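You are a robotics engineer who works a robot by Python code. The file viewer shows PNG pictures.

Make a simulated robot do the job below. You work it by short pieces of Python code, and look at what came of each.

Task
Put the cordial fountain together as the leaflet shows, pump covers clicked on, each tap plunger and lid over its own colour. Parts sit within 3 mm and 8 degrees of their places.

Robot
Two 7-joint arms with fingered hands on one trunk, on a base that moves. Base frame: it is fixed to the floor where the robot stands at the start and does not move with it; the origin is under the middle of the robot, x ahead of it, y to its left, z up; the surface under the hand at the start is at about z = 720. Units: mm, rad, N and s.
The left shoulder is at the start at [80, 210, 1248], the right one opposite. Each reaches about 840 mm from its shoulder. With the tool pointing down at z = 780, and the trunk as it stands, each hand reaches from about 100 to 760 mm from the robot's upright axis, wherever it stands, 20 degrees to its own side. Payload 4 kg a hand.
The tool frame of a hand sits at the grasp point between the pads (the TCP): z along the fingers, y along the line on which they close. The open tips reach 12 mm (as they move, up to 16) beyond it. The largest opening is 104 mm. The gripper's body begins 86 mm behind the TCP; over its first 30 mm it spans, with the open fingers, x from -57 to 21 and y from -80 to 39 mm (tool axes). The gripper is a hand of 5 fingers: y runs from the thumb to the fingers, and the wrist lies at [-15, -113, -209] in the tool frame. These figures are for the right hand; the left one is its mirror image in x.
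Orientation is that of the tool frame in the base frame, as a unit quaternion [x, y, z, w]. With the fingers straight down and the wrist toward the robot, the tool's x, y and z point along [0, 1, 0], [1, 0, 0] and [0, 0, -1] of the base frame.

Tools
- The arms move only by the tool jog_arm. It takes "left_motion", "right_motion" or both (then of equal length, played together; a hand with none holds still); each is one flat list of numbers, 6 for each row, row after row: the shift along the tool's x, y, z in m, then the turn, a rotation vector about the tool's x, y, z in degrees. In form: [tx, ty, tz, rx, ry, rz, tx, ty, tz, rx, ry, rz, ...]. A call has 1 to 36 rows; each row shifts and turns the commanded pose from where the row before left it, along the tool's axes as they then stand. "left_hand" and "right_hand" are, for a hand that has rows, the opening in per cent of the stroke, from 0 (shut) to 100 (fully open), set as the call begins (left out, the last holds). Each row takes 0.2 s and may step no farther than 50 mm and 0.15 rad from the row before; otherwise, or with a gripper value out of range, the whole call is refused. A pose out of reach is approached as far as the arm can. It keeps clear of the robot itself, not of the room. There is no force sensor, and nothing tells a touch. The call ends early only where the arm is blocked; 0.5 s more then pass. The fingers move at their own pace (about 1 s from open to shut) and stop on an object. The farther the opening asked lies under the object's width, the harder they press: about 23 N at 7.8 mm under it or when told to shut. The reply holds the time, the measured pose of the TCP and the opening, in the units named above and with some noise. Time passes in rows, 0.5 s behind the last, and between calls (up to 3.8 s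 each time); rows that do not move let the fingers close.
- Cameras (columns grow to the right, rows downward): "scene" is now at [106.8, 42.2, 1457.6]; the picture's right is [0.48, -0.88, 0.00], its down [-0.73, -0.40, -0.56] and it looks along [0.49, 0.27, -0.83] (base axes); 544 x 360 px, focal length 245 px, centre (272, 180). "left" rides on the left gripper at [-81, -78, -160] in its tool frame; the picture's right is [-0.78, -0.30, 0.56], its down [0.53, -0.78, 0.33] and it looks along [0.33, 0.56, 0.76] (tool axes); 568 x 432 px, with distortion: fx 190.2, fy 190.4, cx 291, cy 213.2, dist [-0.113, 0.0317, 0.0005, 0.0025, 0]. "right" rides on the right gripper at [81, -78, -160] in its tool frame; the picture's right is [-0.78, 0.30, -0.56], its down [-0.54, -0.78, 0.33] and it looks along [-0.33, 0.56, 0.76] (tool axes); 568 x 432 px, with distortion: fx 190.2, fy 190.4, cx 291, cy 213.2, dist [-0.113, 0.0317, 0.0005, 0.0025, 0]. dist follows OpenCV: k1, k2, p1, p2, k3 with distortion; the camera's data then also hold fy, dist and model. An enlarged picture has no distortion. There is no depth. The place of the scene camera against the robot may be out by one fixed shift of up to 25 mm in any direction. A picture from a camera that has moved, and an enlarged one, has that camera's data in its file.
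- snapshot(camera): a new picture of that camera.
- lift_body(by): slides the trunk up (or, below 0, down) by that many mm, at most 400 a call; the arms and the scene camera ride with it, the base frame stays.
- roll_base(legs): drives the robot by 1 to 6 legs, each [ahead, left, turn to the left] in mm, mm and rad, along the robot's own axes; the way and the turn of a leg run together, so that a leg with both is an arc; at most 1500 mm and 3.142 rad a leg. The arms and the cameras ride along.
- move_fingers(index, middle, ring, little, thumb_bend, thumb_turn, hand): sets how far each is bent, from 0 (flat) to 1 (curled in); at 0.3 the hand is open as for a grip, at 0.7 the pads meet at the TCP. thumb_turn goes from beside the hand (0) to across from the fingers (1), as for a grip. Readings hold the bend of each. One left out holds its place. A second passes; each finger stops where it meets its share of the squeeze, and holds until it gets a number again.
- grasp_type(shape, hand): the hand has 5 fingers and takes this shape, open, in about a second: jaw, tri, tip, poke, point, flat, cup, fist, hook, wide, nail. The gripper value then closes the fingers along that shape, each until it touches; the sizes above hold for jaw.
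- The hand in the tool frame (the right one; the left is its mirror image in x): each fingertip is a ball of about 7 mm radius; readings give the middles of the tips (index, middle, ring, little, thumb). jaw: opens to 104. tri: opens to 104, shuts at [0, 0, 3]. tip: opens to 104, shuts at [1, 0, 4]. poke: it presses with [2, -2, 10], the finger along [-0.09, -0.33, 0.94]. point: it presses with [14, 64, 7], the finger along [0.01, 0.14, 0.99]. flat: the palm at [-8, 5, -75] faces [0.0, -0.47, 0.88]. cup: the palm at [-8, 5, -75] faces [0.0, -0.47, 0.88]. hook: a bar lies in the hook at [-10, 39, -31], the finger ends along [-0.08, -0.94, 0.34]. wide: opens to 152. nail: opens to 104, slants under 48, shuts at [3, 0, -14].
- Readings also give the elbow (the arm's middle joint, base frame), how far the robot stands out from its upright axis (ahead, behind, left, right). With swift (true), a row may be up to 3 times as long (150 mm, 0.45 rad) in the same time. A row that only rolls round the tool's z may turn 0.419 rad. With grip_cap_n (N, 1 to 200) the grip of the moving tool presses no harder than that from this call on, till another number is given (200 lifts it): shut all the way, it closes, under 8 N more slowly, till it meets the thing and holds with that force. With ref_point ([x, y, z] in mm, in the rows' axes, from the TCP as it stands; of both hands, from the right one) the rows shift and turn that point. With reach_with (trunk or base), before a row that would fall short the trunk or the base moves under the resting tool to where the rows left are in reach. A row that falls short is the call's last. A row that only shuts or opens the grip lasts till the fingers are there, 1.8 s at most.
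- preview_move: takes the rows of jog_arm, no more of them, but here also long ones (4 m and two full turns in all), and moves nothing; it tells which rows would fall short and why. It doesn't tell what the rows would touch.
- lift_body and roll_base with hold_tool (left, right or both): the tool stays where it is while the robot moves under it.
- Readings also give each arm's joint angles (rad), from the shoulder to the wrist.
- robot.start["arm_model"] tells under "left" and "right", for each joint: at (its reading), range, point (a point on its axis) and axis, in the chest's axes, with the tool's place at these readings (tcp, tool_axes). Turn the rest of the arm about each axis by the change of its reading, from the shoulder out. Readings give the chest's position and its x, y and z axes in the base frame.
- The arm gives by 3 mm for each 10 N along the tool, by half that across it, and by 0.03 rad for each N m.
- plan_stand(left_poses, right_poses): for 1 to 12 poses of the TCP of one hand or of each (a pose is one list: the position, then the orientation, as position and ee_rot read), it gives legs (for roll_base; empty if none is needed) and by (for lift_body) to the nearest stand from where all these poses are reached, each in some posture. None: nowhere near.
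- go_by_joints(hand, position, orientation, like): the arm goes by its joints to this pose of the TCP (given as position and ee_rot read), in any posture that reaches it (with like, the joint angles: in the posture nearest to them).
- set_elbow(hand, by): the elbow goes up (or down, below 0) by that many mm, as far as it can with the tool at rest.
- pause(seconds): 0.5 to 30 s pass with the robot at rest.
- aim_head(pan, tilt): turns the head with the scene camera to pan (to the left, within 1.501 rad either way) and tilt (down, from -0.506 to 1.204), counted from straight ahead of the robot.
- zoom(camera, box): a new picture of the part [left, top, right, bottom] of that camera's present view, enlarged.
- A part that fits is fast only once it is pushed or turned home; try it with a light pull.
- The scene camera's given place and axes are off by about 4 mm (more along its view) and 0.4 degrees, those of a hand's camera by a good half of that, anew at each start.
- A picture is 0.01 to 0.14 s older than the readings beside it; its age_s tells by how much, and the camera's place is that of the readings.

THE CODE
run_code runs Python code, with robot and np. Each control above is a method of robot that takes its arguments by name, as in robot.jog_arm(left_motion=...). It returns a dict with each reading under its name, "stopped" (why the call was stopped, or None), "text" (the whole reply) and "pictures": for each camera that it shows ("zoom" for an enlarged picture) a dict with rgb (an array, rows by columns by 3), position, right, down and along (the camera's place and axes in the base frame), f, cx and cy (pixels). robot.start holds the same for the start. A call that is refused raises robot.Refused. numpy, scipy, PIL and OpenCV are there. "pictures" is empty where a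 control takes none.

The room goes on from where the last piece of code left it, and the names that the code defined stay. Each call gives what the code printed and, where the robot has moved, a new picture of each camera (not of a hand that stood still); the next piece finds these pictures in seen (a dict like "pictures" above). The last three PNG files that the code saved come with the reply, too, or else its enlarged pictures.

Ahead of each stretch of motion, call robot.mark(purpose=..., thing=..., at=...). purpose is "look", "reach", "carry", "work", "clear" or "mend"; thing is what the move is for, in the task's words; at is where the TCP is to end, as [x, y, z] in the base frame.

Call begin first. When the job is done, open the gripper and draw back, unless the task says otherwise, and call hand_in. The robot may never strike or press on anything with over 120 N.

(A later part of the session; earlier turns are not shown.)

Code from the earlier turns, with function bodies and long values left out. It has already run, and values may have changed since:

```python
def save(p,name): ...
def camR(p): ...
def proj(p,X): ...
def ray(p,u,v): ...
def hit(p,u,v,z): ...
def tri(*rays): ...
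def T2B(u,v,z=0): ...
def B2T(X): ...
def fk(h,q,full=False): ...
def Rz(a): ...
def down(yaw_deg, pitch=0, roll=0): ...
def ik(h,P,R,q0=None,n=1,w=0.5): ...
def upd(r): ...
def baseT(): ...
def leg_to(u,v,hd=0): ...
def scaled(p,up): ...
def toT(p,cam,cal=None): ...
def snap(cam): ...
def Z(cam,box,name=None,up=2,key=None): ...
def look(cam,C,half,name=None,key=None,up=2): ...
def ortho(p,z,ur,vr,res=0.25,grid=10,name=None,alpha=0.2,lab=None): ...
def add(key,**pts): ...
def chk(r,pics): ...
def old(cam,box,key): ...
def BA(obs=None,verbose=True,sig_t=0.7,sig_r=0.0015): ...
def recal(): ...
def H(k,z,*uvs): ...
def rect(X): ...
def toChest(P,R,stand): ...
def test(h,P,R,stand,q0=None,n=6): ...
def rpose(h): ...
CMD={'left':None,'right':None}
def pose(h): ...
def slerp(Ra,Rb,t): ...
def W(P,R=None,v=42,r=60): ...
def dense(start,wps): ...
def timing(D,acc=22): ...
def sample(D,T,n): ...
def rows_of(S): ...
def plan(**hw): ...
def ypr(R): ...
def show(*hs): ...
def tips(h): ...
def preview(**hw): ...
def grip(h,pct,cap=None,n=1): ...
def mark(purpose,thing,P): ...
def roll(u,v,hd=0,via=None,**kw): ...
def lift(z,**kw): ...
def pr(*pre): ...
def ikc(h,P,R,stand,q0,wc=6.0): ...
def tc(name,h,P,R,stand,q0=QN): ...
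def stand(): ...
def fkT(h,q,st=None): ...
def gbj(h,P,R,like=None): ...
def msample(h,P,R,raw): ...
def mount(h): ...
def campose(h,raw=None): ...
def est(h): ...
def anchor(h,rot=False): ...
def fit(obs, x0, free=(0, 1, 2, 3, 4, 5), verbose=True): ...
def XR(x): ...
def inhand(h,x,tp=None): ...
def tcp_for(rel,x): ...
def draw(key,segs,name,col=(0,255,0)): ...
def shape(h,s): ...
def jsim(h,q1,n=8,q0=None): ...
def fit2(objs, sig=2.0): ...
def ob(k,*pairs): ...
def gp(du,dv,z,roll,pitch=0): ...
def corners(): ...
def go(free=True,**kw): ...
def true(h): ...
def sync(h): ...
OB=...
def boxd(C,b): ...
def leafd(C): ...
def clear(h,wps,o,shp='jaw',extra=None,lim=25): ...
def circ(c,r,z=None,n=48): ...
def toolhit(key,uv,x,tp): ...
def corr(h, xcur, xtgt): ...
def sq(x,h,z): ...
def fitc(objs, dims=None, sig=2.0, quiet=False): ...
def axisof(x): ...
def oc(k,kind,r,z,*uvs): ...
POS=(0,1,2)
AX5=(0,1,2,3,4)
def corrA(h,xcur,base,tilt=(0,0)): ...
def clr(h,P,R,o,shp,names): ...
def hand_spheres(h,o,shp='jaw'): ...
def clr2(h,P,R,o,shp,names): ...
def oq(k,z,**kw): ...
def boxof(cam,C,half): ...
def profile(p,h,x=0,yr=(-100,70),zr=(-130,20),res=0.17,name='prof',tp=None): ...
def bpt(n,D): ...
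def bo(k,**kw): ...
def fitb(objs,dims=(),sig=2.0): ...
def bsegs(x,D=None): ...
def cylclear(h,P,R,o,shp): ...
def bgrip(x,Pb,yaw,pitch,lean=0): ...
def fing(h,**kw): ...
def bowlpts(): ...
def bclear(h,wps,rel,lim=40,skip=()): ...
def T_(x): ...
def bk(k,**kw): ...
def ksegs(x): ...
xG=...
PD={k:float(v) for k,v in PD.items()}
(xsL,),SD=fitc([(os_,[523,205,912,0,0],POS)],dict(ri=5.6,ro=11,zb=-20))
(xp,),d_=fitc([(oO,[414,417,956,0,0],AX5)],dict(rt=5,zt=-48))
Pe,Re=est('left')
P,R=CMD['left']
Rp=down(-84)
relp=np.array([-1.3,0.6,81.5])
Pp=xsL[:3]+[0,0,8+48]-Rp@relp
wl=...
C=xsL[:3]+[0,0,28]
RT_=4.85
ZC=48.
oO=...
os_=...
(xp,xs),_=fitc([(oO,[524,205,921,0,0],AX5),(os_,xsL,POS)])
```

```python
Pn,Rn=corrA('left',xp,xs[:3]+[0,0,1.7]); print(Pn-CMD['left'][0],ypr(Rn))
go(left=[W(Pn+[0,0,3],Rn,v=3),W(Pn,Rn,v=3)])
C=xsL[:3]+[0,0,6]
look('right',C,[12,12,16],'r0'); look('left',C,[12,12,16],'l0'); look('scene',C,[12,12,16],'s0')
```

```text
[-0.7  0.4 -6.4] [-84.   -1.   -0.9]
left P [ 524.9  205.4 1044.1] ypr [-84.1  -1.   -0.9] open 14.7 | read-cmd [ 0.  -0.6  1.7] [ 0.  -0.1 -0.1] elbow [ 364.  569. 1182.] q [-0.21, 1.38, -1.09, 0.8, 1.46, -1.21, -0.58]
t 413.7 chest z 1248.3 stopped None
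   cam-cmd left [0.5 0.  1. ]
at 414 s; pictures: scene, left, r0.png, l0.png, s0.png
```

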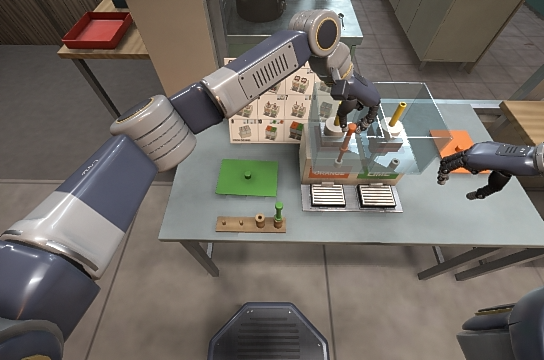

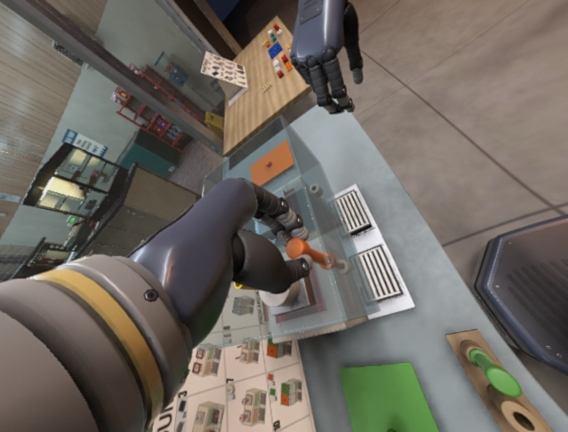

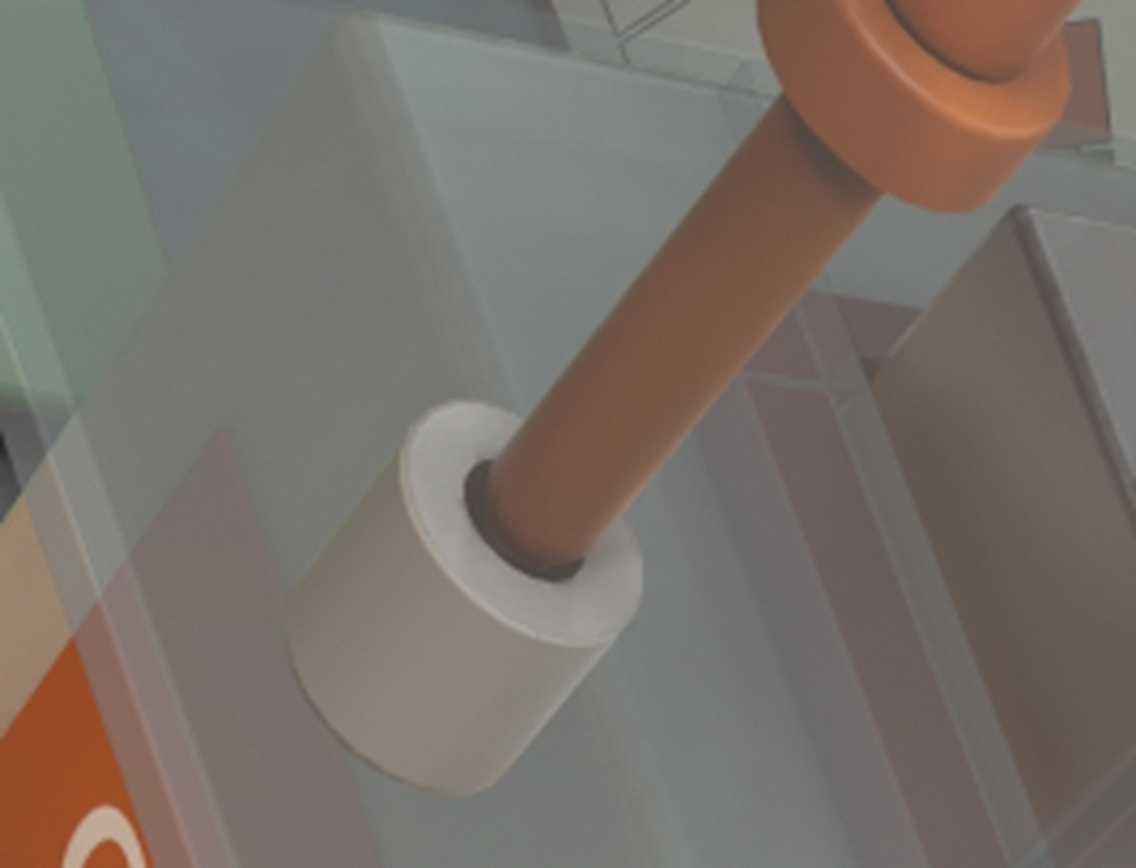

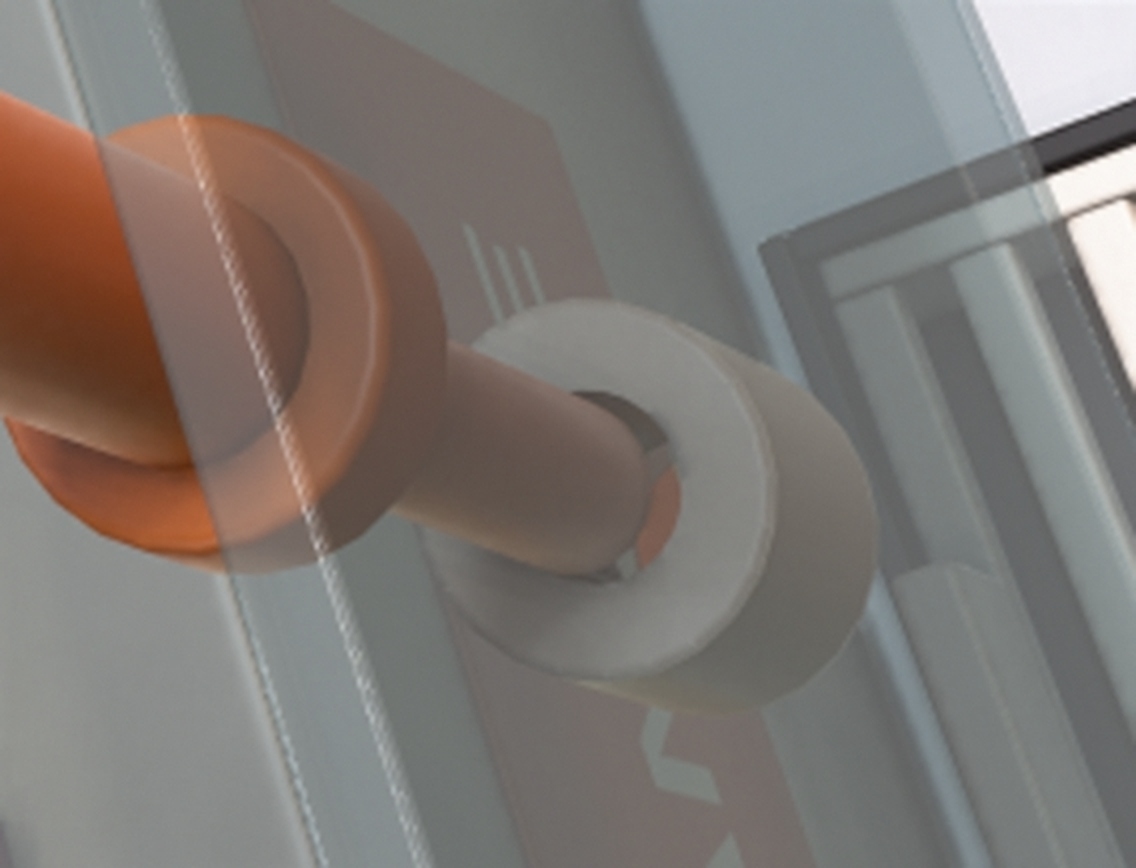

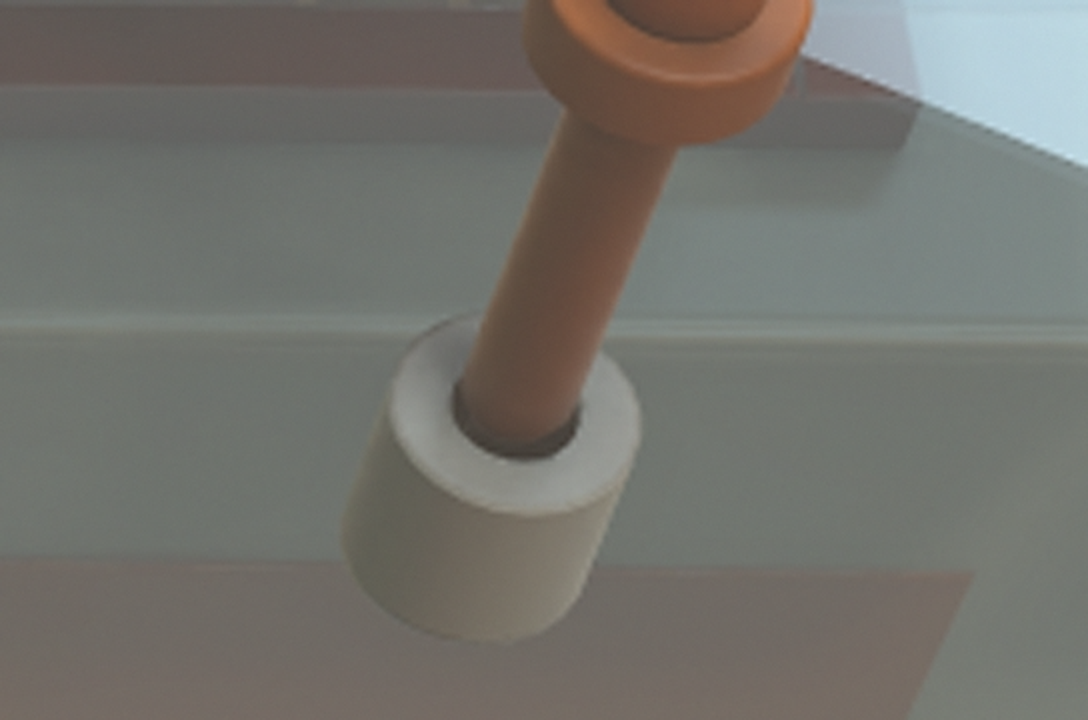

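```python
P,R=CMD['left']; P=P+[-0.3,0,0]
go(left=[W(P+[0,0,-4],R,v=1.4),W(P+[0,0,-14],R,v=3.4)],free=False)
C=xsL[:3]+[0,0,6]
look('right',C,[12,12,16],'r1'); look('scene',C,[12,12,16],'s1')
```

```text
6 rows: every row is in reach
left P [ 523.9  204.2 1029.2] ypr [-84.1  -1.   -0.9] open 14.4 | read-cmd [-0.7 -1.8  0.8] [ 0.  -0.1 -0.1] elbow [ 359.  570. 1172.] q [-0.21, 1.35, -1.09, 0.81, 1.44, -1.19, -0.59]
t 415.2 chest z 1248.3 stopped None
   cam-cmd left [-1.8 -2.  -0.3]
at 415 s; pictures: scene, left, r1.png, s1.png
```

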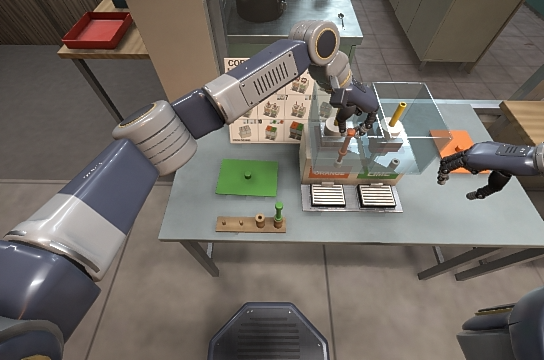

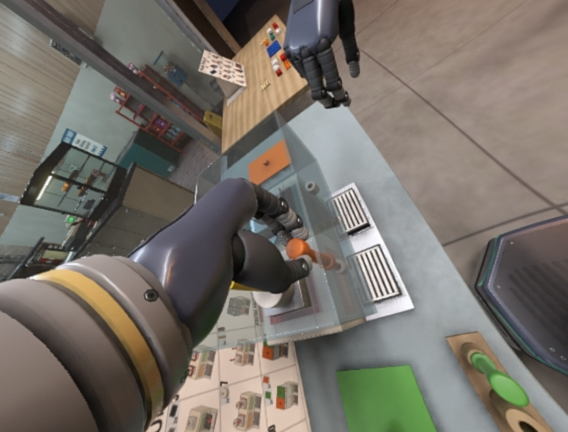

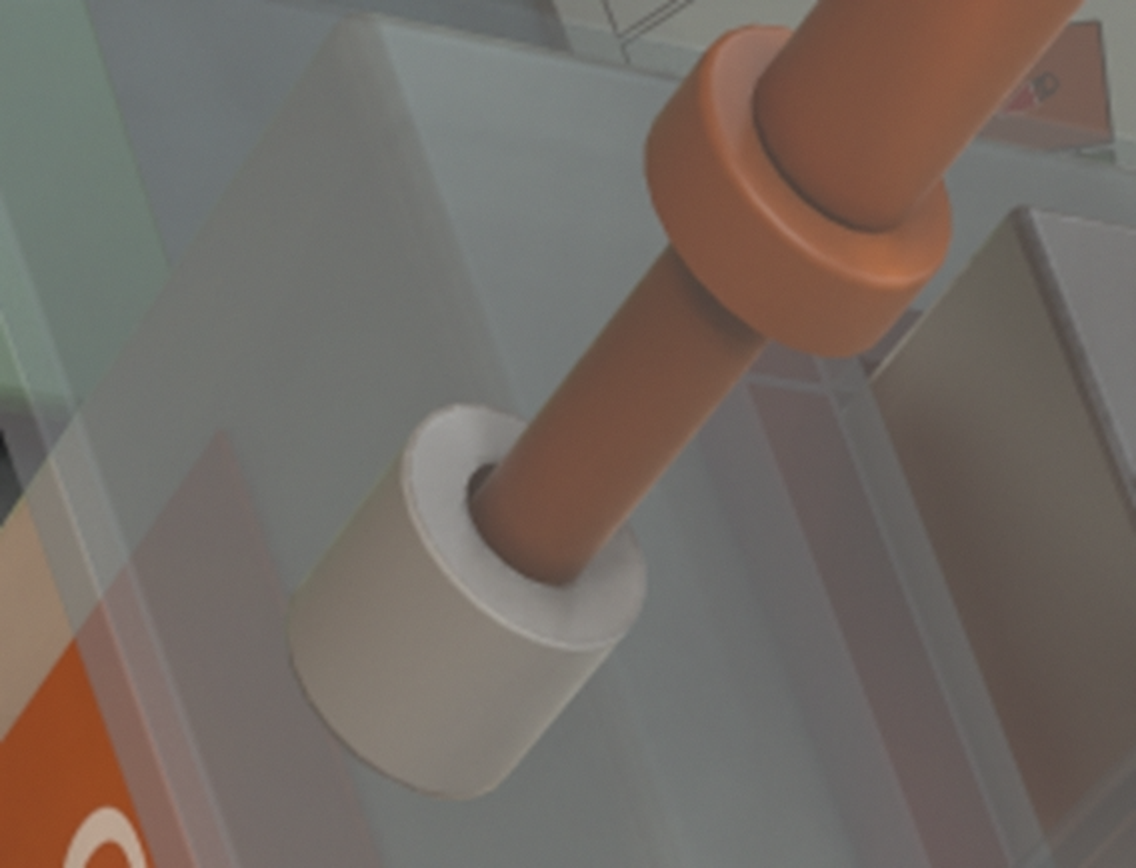

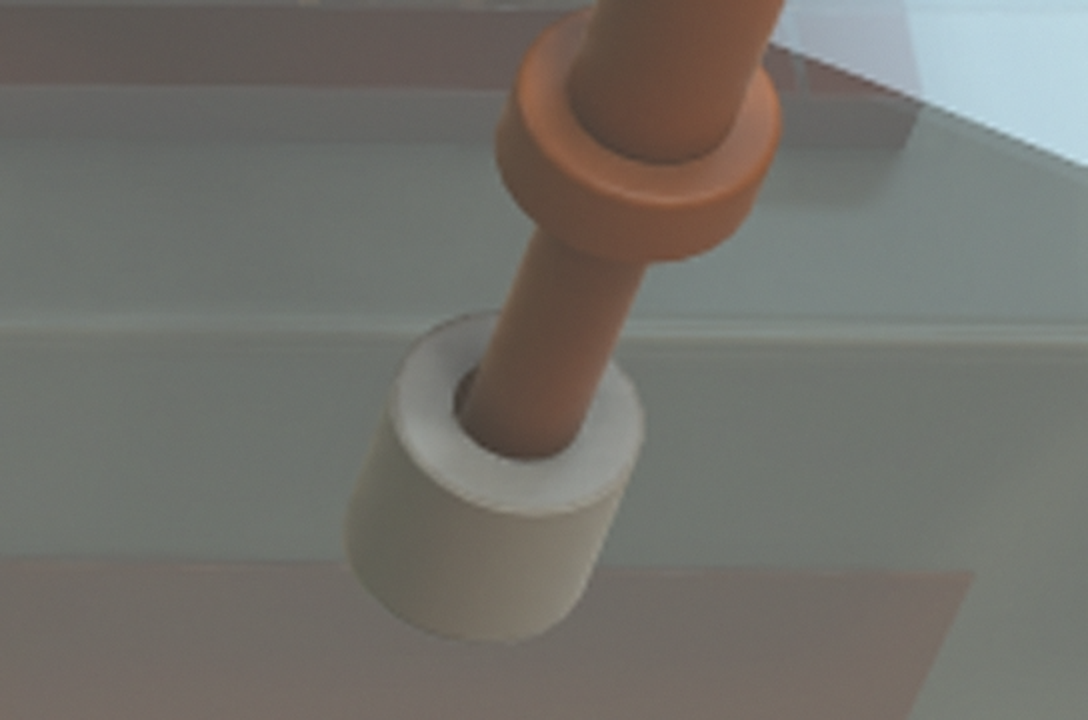

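```python
P,R=CMD['left']; P=P+[0.3,1.0,0]
go(left=[W(P+[0,0,-3],R,v=2),W(P+[0,0,-28],R,v=5.5),W(P+[0,0,-33.5],R,v=2.8)],free=False)
look('right',C,[12,12,16],'r1'); look('scene',C,[12,12,16],'s1'); look('left',xsL[:3]+[0,0,70],[30,35,60],'l1')
```

```text
9 rows: every row is in reach
left P [523.6 205.3 996.4] ypr [-84.1  -1.   -0.9] open 14.5 | read-cmd [-1.3 -1.6  1.5] [ 0.  -0.1 -0.1] elbow [ 358.  569. 1156.] q [-0.21, 1.29, -1.1, 0.79, 1.42, -1.14, -0.63]
t 417.3 chest z 1248.3 stopped None
   cam-cmd left [-2.1  0.   0.2]
at 417 s; pictures: scene, left, r1.png, s1.png, l1.png
```

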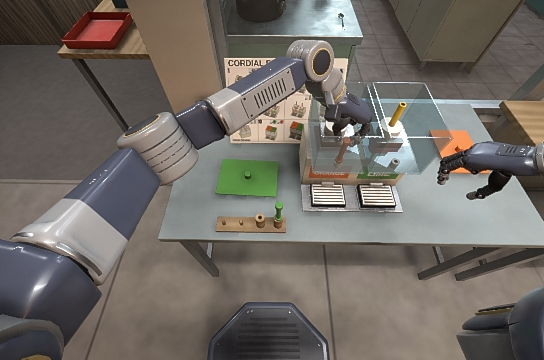

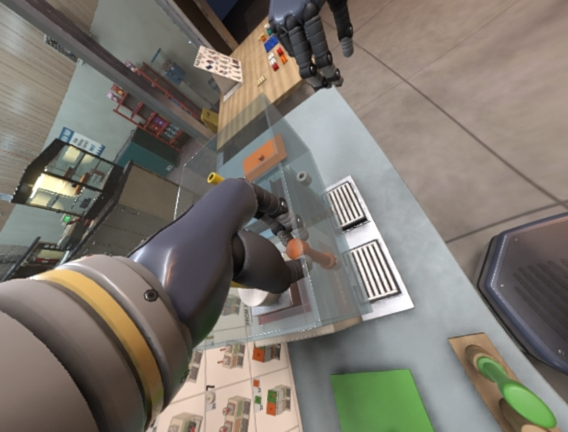

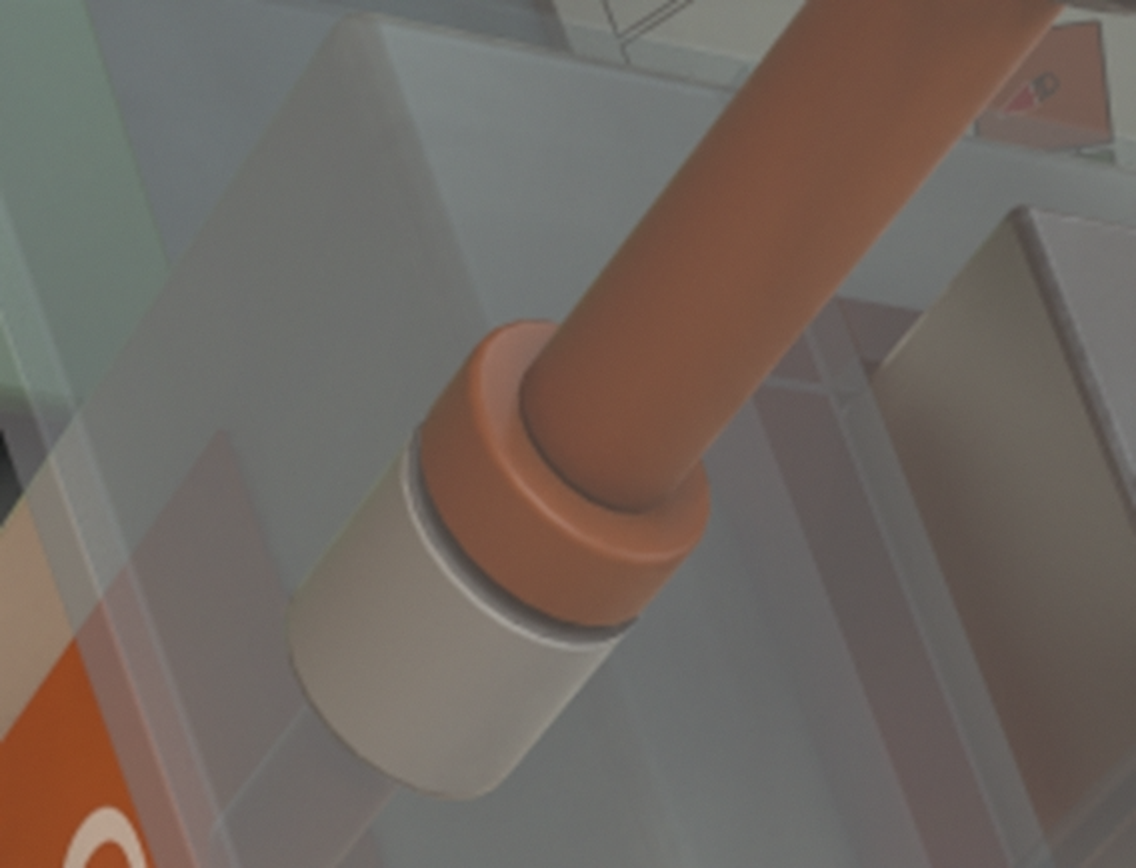

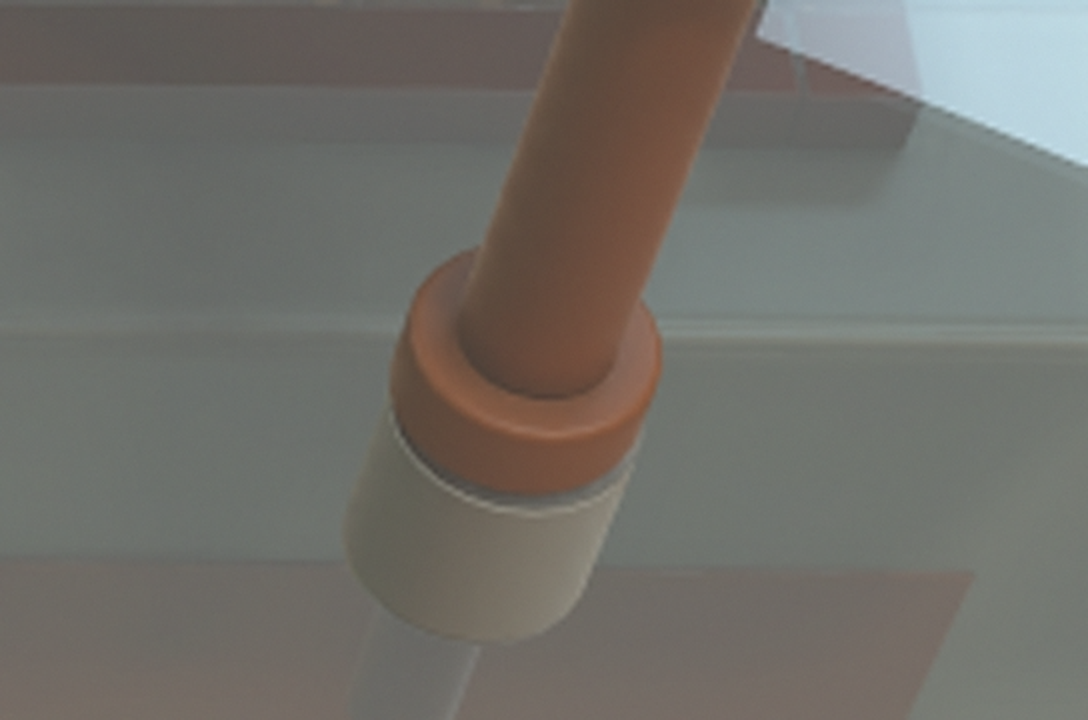

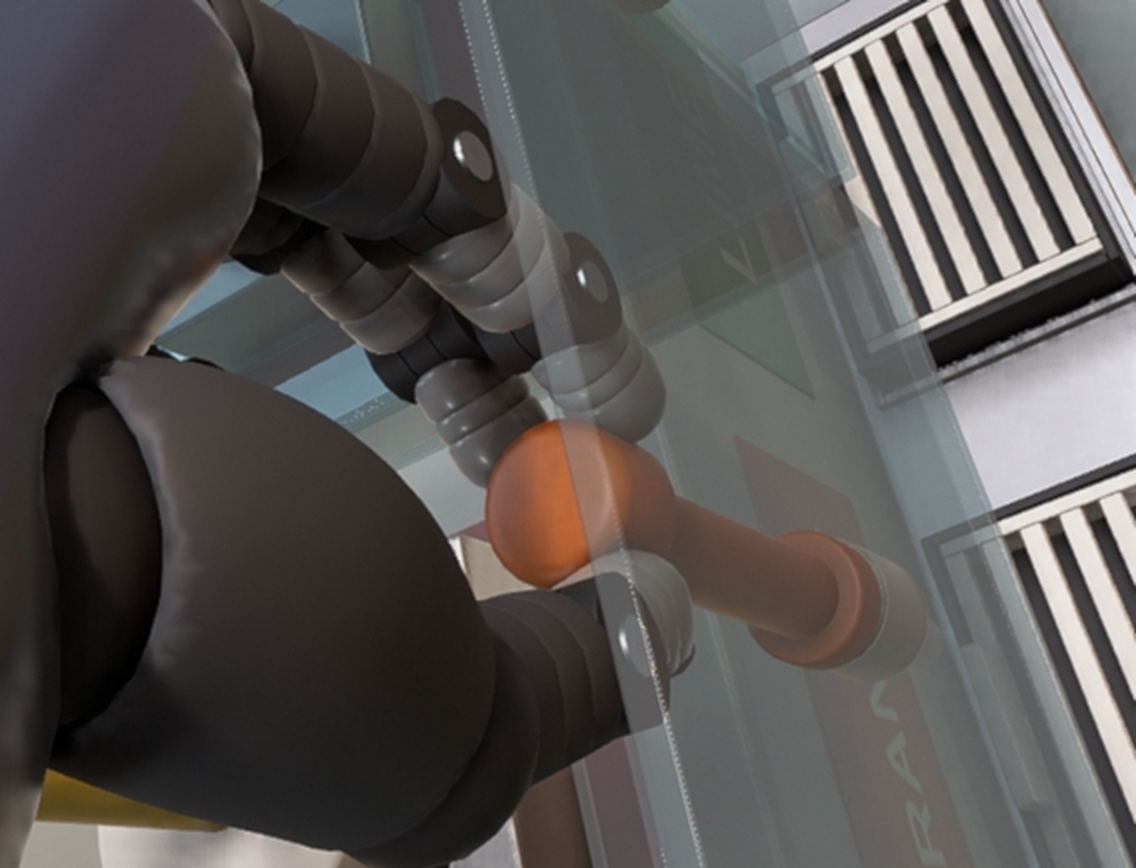

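```python
P,R=CMD['left']
mark('clear','orange tap plunger in its seat',P+[3,0,70])
go(left=[W(P+[0,0,-1],R,v=1),W(P+[0,0,-1],R),W(P+[0,0,-1],R),W(P+[0,0,-1],R)],lg=36,post=2,grip_cap_n=200,free=False)
go(left=[W(P+[1.5,0,18],R,v=9),W(P+[3,0,72],R,v=22)])
look('right',C,[12,12,16],'r1')
Rg=down(-40); Pg=xG[:3]+[0.5,0.3,77]-Rg@[0,0,3.3]
wl=[W([480,310,1070],slerp(R,Rg,0.5)),W(Pg+[5,0,110],Rg),W(Pg+[0,0,33],Rg,v=26)]
clear('left',wl,44,'tri')
mark('reach','green tap plunger',Pg)
go(left=wl,lg=42)
look('left',xG[:3]+[0,0,55],[22,22,45],'l0'); look('right',xG[:3]+[0,0,60],[26,26,50],'r0')
```

```text
left P [523.4 206.5 995.5] ypr [-84.1  -1.   -0.9] open 36.8 | read-cmd [-1.6 -0.4  1.6] [ 0.  -0.1 -0.1] elbow [ 358.  569. 1156.] q [-0.21, 1.29, -1.1, 0.79, 1.42, -1.14, -0.63]
t 418.9 chest z 1248.3 stopped None
   cam-cmd left [-1.   0.4  2.9]
6 rows: every row is in reach
left P [ 526.3  206.6 1066.8] ypr [-84.1  -1.   -0.9] open 36.8 | read-cmd [-1.7 -0.3 -0.1] [ 0.  -0.1 -0.1] elbow [ 366.  563. 1192.] q [-0.22, 1.42, -1.06, 0.79, 1.46, -1.25, -0.57]
t 421.3 chest z 1250.2 stopped None
   cam-cmd left [-1.1 -0.3 -0. ]
  near plG 23 at [408.0, 372.0, 894.0] part [-9.0, 29.0, 3.0]
  near bowlL 10 at [474.0, 310.0, 1055.0] part [9.0, 29.0, 4.0]
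11 rows: every row is in reach
left P [408.5 372.1 893.6] ypr [-40.1  -0.2   0. ] open 42.1 | read-cmd [ 0.1  0.5 -0.6] [-0.1 -0.1 -0.1] elbow [ 262.  749. 1061.] q [0.53, 0.89, -1.66, 1.84, 0.51, -1.14, 0.66]
t 424.0 chest z 1248.3 stopped None
   cam-cmd left [1.2 0.8 0.1]
at 424 s; pictures: scene, left, r1.png, l0.png, r0.png
```

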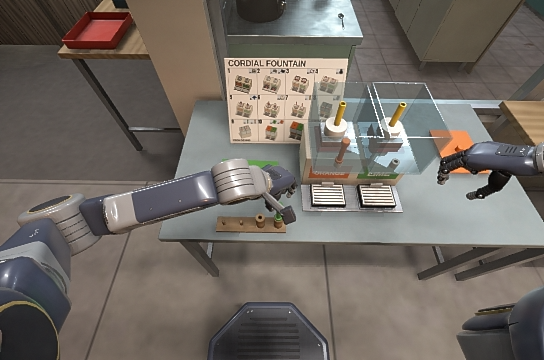

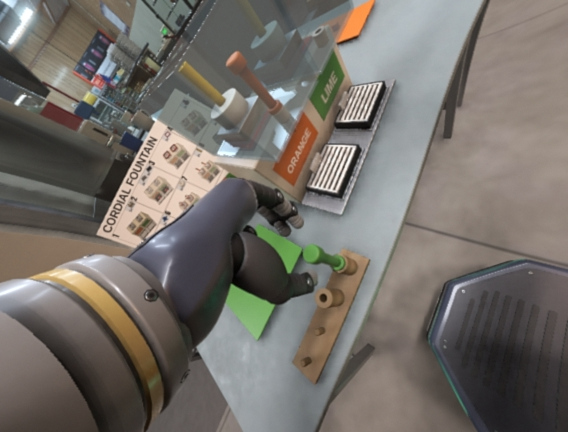

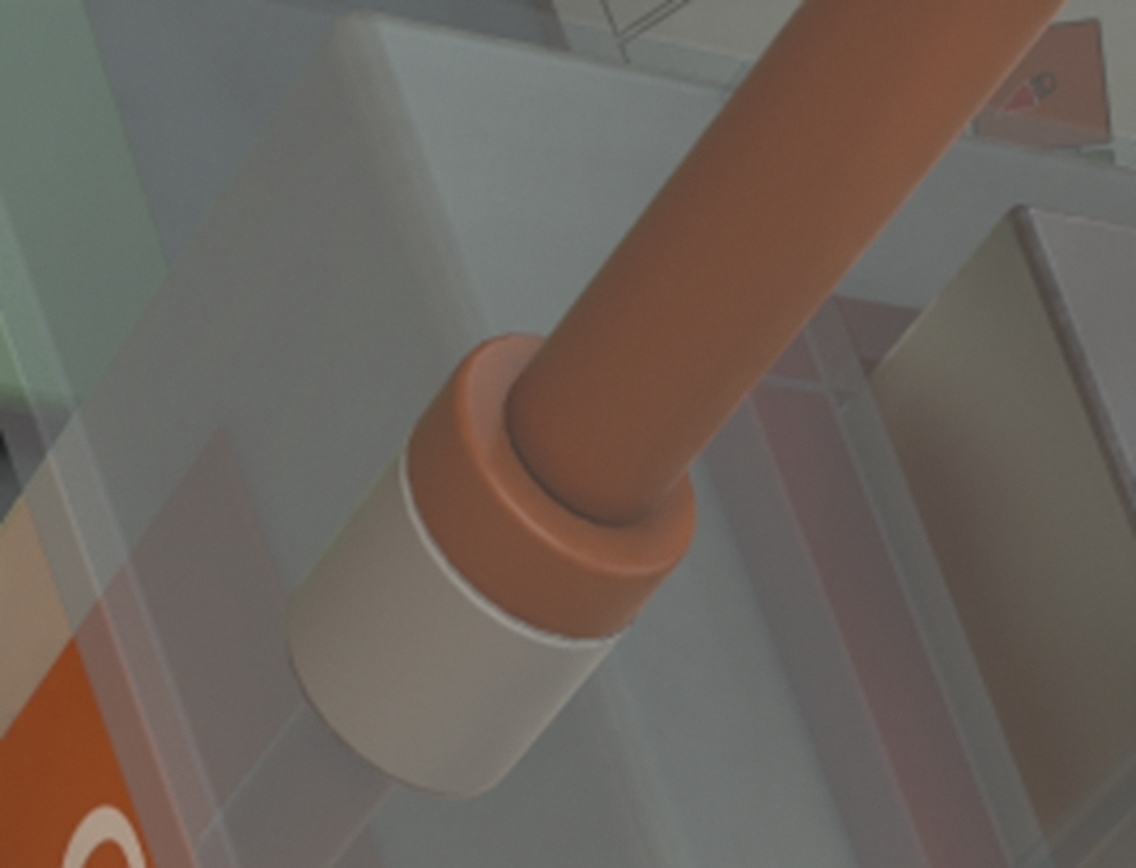

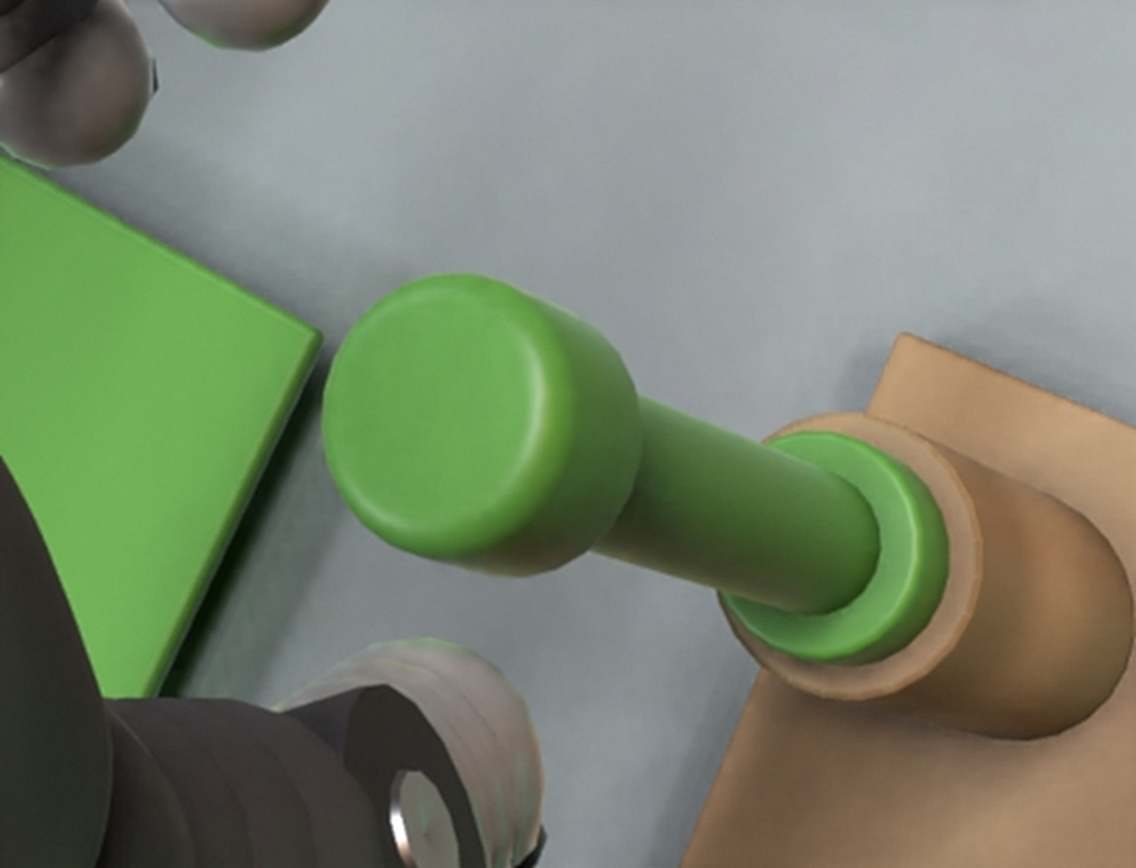

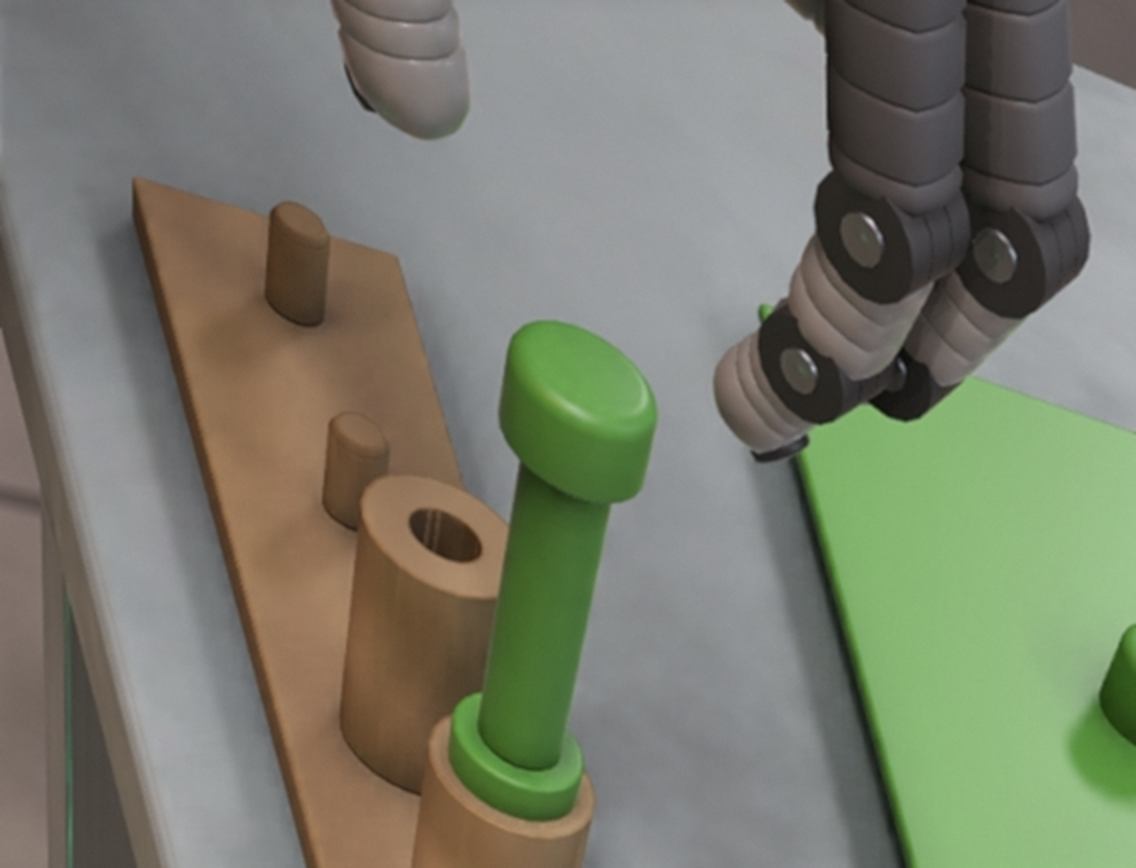

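```python
oG=oc('l0','c',PD['rh'],PD['zh0'],(520,577),(643,428),(607,540))+oc('l0','c',PD['rh'],PD['zh1'],(323,415),(457,273),(357,320),(357,517))+oc('l0','c',PD['rs'],PD['hc'],(879,542),(851,598),(861,493))+oc('l0','c',PD['rc'],0,(949,556),(906,644),(916,477))
oG+=oc('r0','s',PD['rs'],0,(515,490),(483,700),(606,530),(568,730))+oc('r0','c',PD['rh'],PD['zh0'],(499,408),(540,477),(610,503))+oc('r0','c',PD['rc'],0,(450,752),(490,800),(545,820))
xG=fitc([(oG,xG,POS)])[0][0]
P,R=CMD['left']; Pg=xG[:3]+[0,0,76.8]-Rg@[0,0,3.3]; Pc=Pg+(P-est('left')[0])*0.7; print(est('left')[1].T@(xG[:3]+[0,0,77]-est('left')[0]))
go(left=[W(Pc+[0,0,9],Rg,v=14),W(Pc,Rg,v=6)])
grip('left',0,cap=9,n=4)
look('left',xG[:3]+[0,0,50],[22,22,45],'l0'); look('right',xG[:3]+[0,0,50],[30,30,60],'r0')
b=baseT(); tgt=np.array([130,130]); dB=np.array([tgt[0]-b[0],tgt[1]-b[1],0])
clear('right',[W(CMD['right'][0]+dB,CMD['right'][1])],44,'tri',lim=60)
stB=(130,130,0,1250)
q=tc('over','left',[523,45,1188],down(-84),stB); tc('place','left',[523,45,995],down(-84),stB,q)
for yw in(0,-20,-40): tc('green lid pick %d'%yw,'left',[588,477,745],down(yw),stB); tc(' place','left',[599,45,1060],down(yw-87),stB); tc(' place+','left',[599,45,1060],down(yw+93),stB)
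for yw in(10,30,50): tc('orange lid pick %d'%yw,'right',[717,-320,745],down(yw),stB); tc(' place','right',[599,205,1060],down(yw),stB)
```

```text
fit [408.9 371.9 779.6   0.    0. ]
dims {} res [1, 2, 6, 1, 0, 3, 0, 1, 3, 0, 0, 1, 0, 1, 0, 1, 2, 1, 1, 2, 1, 4, 0] shifts {'l0': [0.3, -0.1, -1.7], 'r0': [-0.3, 0.1, 1.7]}
[-0.5 -0.  37.4]
4 rows: every row is in reach
left P [408.4 372.6 859.1] ypr [-40.1  -0.3  -0. ] open 42.1 | read-cmd [-0.   1.1 -0.7] [-0.2 -0.2 -0.1] elbow [ 252.  746. 1050.] q [0.56, 0.84, -1.74, 1.77, 0.44, -1.05, 0.67]
t 425.1 chest z 1248.1 stopped None
   cam-cmd left [-1.1 -0.1 -0.5]
left P [407.8 370.7 859.3] ypr [-40.1  -0.3  -0. ] open 12.8 | read-cmd [-0.6 -0.7 -0.5] [-0.2 -0.2 -0.1] elbow [ 254.  746. 1048.] q [0.56, 0.84, -1.74, 1.77, 0.44, -1.05, 0.67]
t 428.3 chest z 1248.2 stopped None
[[-9.3, 10.7, 4.4], [9.1, 15.4, 4.2], [24.8, -3.7, -65.9], [37.2, -5.0, -71.3], [0.2, -15.8, 3.1]]
  near bowlR 40 at [412.0, -66.0, 1005.0] part [-12.0, 40.0, -34.0]
over err 0.1 [0.21, 1.61, -1.05, 1.58, 1.67, -1.44, -0.07] margin 0.56 elbow [ 498.  420. 1250.]
place err 0.0 [0.32, 1.19, -1.39, 1.69, 1.32, -1.15, -0.18] margin 0.86 elbow [ 465.  445. 1133.]
green lid pick 0 err 0.0 [0.45, 0.09, 0.08, 1.44, 0.37, -0.98, -0.65] margin 1.03 elbow [215. 340. 948.]
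 place err 0.0 [0.22, 1.35, -1.22, 1.37, 1.55, -1.28, -0.44] margin 0.73 elbow [ 489.  420. 1177.]
 place+ err 0.4 [-1.13, 1.58, 1.48, 0.63, -2.08, -1.95, 2.0] margin 0.06 elbow [ 318.   59. 1249.]
green lid pick -20 err 0.0 [0.69, 0.19, -0.1, 1.33, 0.58, -1.16, -1.07] margin 0.85 elbow [236. 364. 950.]
 place err 0.1 [0.13, 1.39, -1.21, 1.17, 1.75, -1.41, -0.88] margin 0.60 elbow [ 497.  397. 1187.]
 place+ err 0.2 [-1.29, 1.51, 1.34, 0.88, -2.02, -1.76, 1.59] margin 0.25 elbow [ 273.   47. 1225.]
green lid pick -40 err 0.0 [0.92, 0.33, -0.41, 1.18, 0.76, -1.31, -1.35] margin 0.70 elbow [252. 409. 959.]
 place err 0.1 [0.02, 1.45, -1.24, 0.94, 1.9, -1.59, -1.28] margin 0.42 elbow [ 505.  364. 1207.]
 place+ err 0.2 [-0.35, 1.8, -1.87, 1.12, 1.44, -1.85, 2.3] margin 0.15 elbow [ 488.  258. 1324.]
orange lid pick 10 err 0.1 [0.68, 0.75, -0.26, 0.55, 0.73, -0.86, -0.99] margin 0.52 elbow [ 354. -205. 1017.]
 place err 0.1 [0.1, 1.58, -1.5, 1.65, 0.95, -1.51, 1.38] margin 0.50 elbow [ 505. -129. 1249.]
orange lid pick 30 err 1.6 [0.66, 0.97, -0.22, 0.16, 0.92, -0.97, -1.51] margin 0.13 elbow [ 394. -229. 1064.]
 place err 0.1 [0.2, 1.47, -1.4, 1.68, 0.97, -1.36, 0.95] margin 0.65 elbow [ 497. -160. 1215.]
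orange lid pick 50 err 22.4 [0.64, 1.05, -0.14, 0.05, 0.86, -1.08, -1.83] margin 0.02 elbow [ 407. -233. 1081.]
 place err 0.0 [0.27, 1.39, -1.32, 1.64, 1.12, -1.25, 0.47] margin 0.76 elbow [ 487. -177. 1189.]
at 428 s; pictures: scene, left, l0.png, r0.png
```

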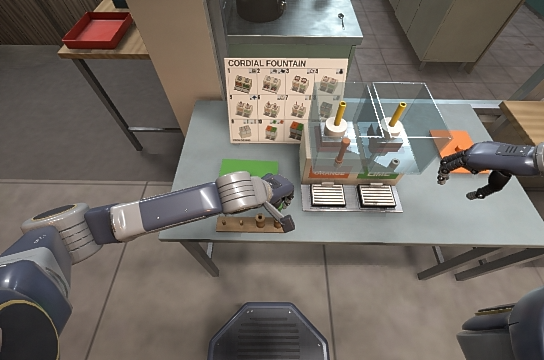

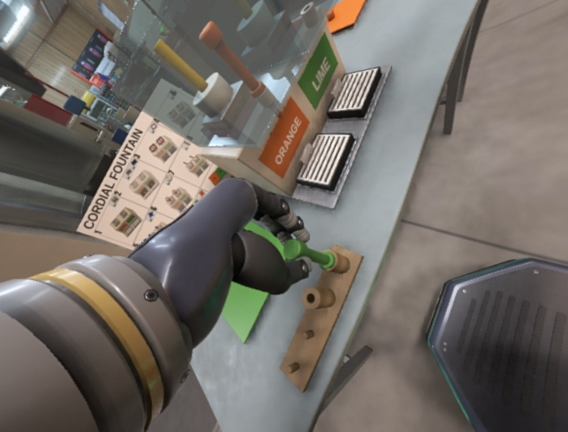

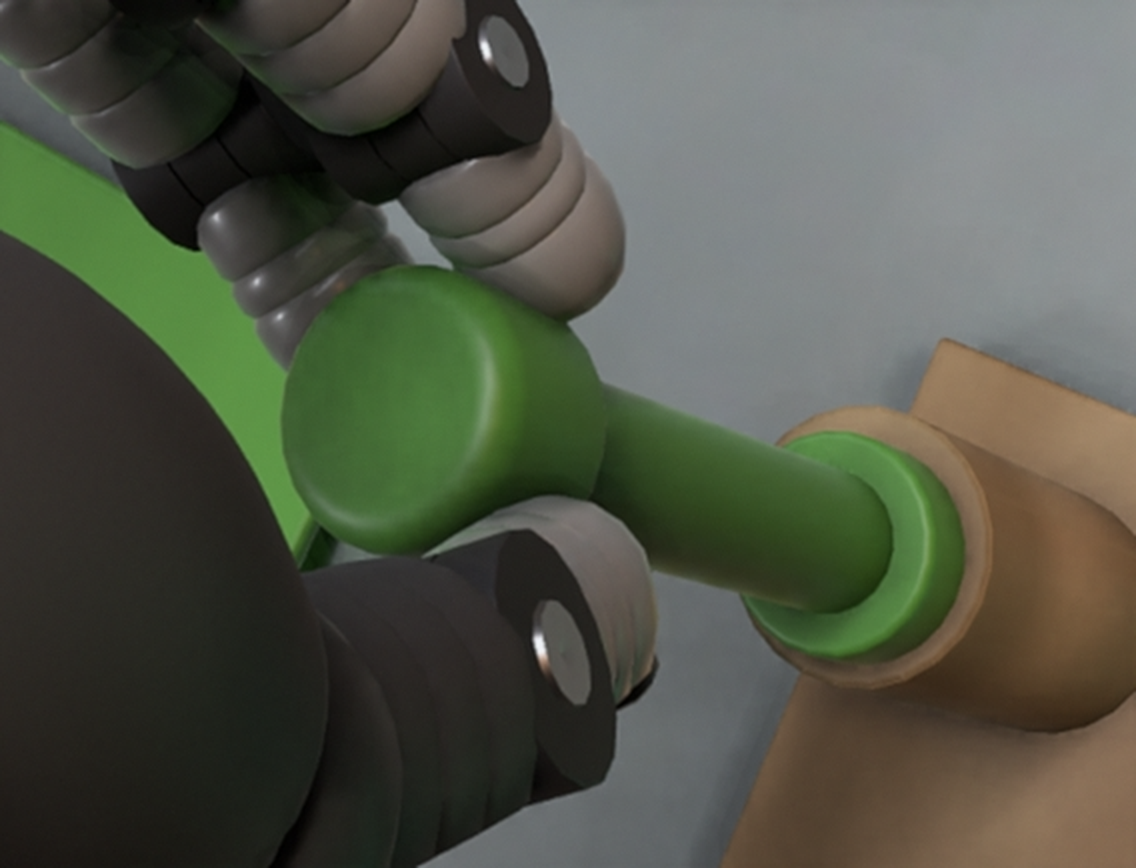

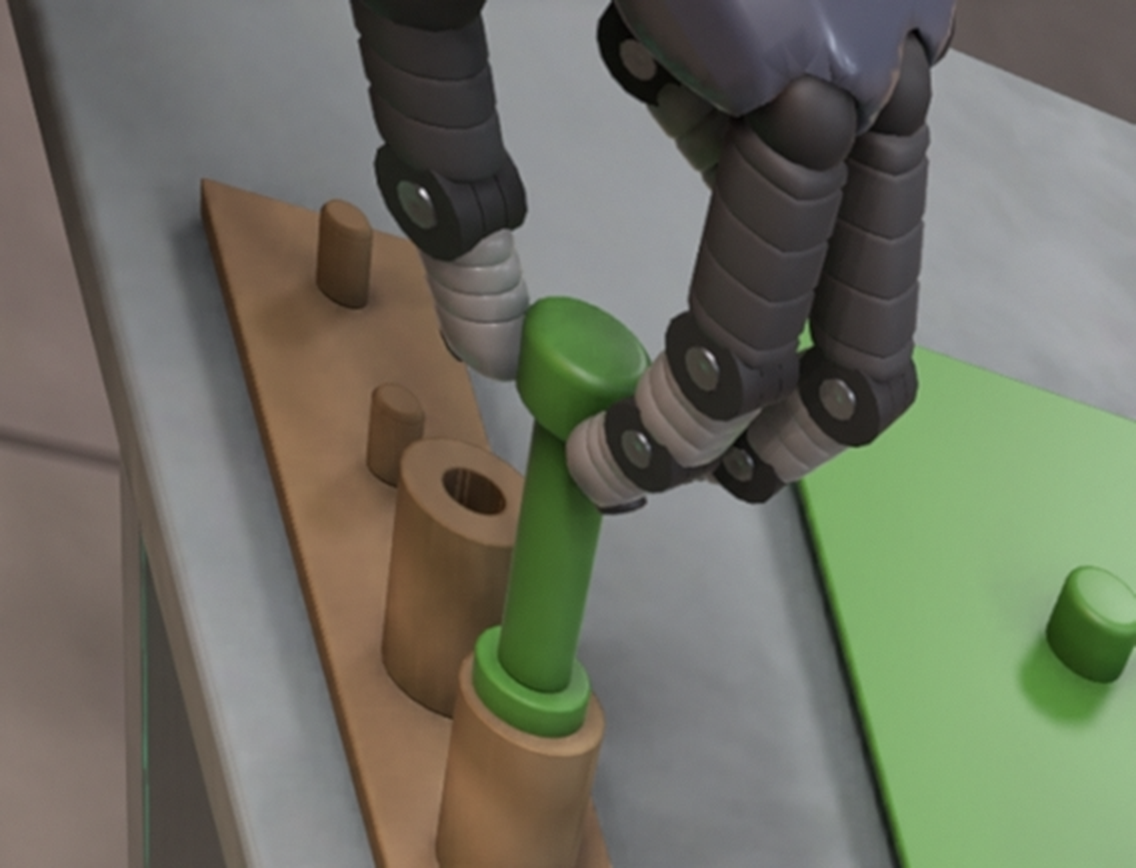

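```python
P,R=CMD['left']; del OB['plG']; OB['plO']=[[513,194,912],[535,216,997]]
b=baseT(); tgt=np.array([158,102]); dB=np.array([tgt[0]-b[0],tgt[1]-b[1],0]); Rp=down(-84)
xsR=np.array([523.8,45.5,911.5,0,0]); relp=np.array([-1.8,0,79.]); Pp=xsR[:3]+[0,0,56]-Rp@relp
mark('carry','green tap plunger to its seat',xsR[:3]+[0,0,79])
Ppre=np.array([Pp[0]+4,Pp[1],1188])-dB; print(Ppre)
wl=[W(P+[0,0,15],R,v=6),W(P+[0,0,62],R,v=11),W(P+[-5,-5,170],slerp(R,Rp,0.3),v=36),W(Ppre,Rp)]
clear('right',[W(CMD['right'][0]+dB,CMD['right'][1])],44,'tri',lim=60)
go(left=wl)
C=est('left')[0]-[0,0,70]
look('left',C,[20,20,70],'l0'); look('scene',C,[25,25,75],'s0')
```

```text
[ 369.3  342.  1188. ]
  near bowlR 37 at [418.0, -71.0, 1005.0] part [-12.0, 40.0, -34.0]
15 rows: every row is in reach
left P [ 367.6  341.5 1189.1] ypr [-84.2  -0.    0. ] open 13.9 | read-cmd [-1.7 -0.5  1.1] [ 0.   0.  -0.2] elbow [ 363.  702. 1222.] q [0.25, 1.54, -0.95, 1.7, 1.63, -1.55, -0.02]
t 431.8 chest z 1247.3 stopped None
   cam-cmd left [-1.6 -1.2 -0.6]
at 432 s; pictures: scene, left, l0.png, s0.png
```

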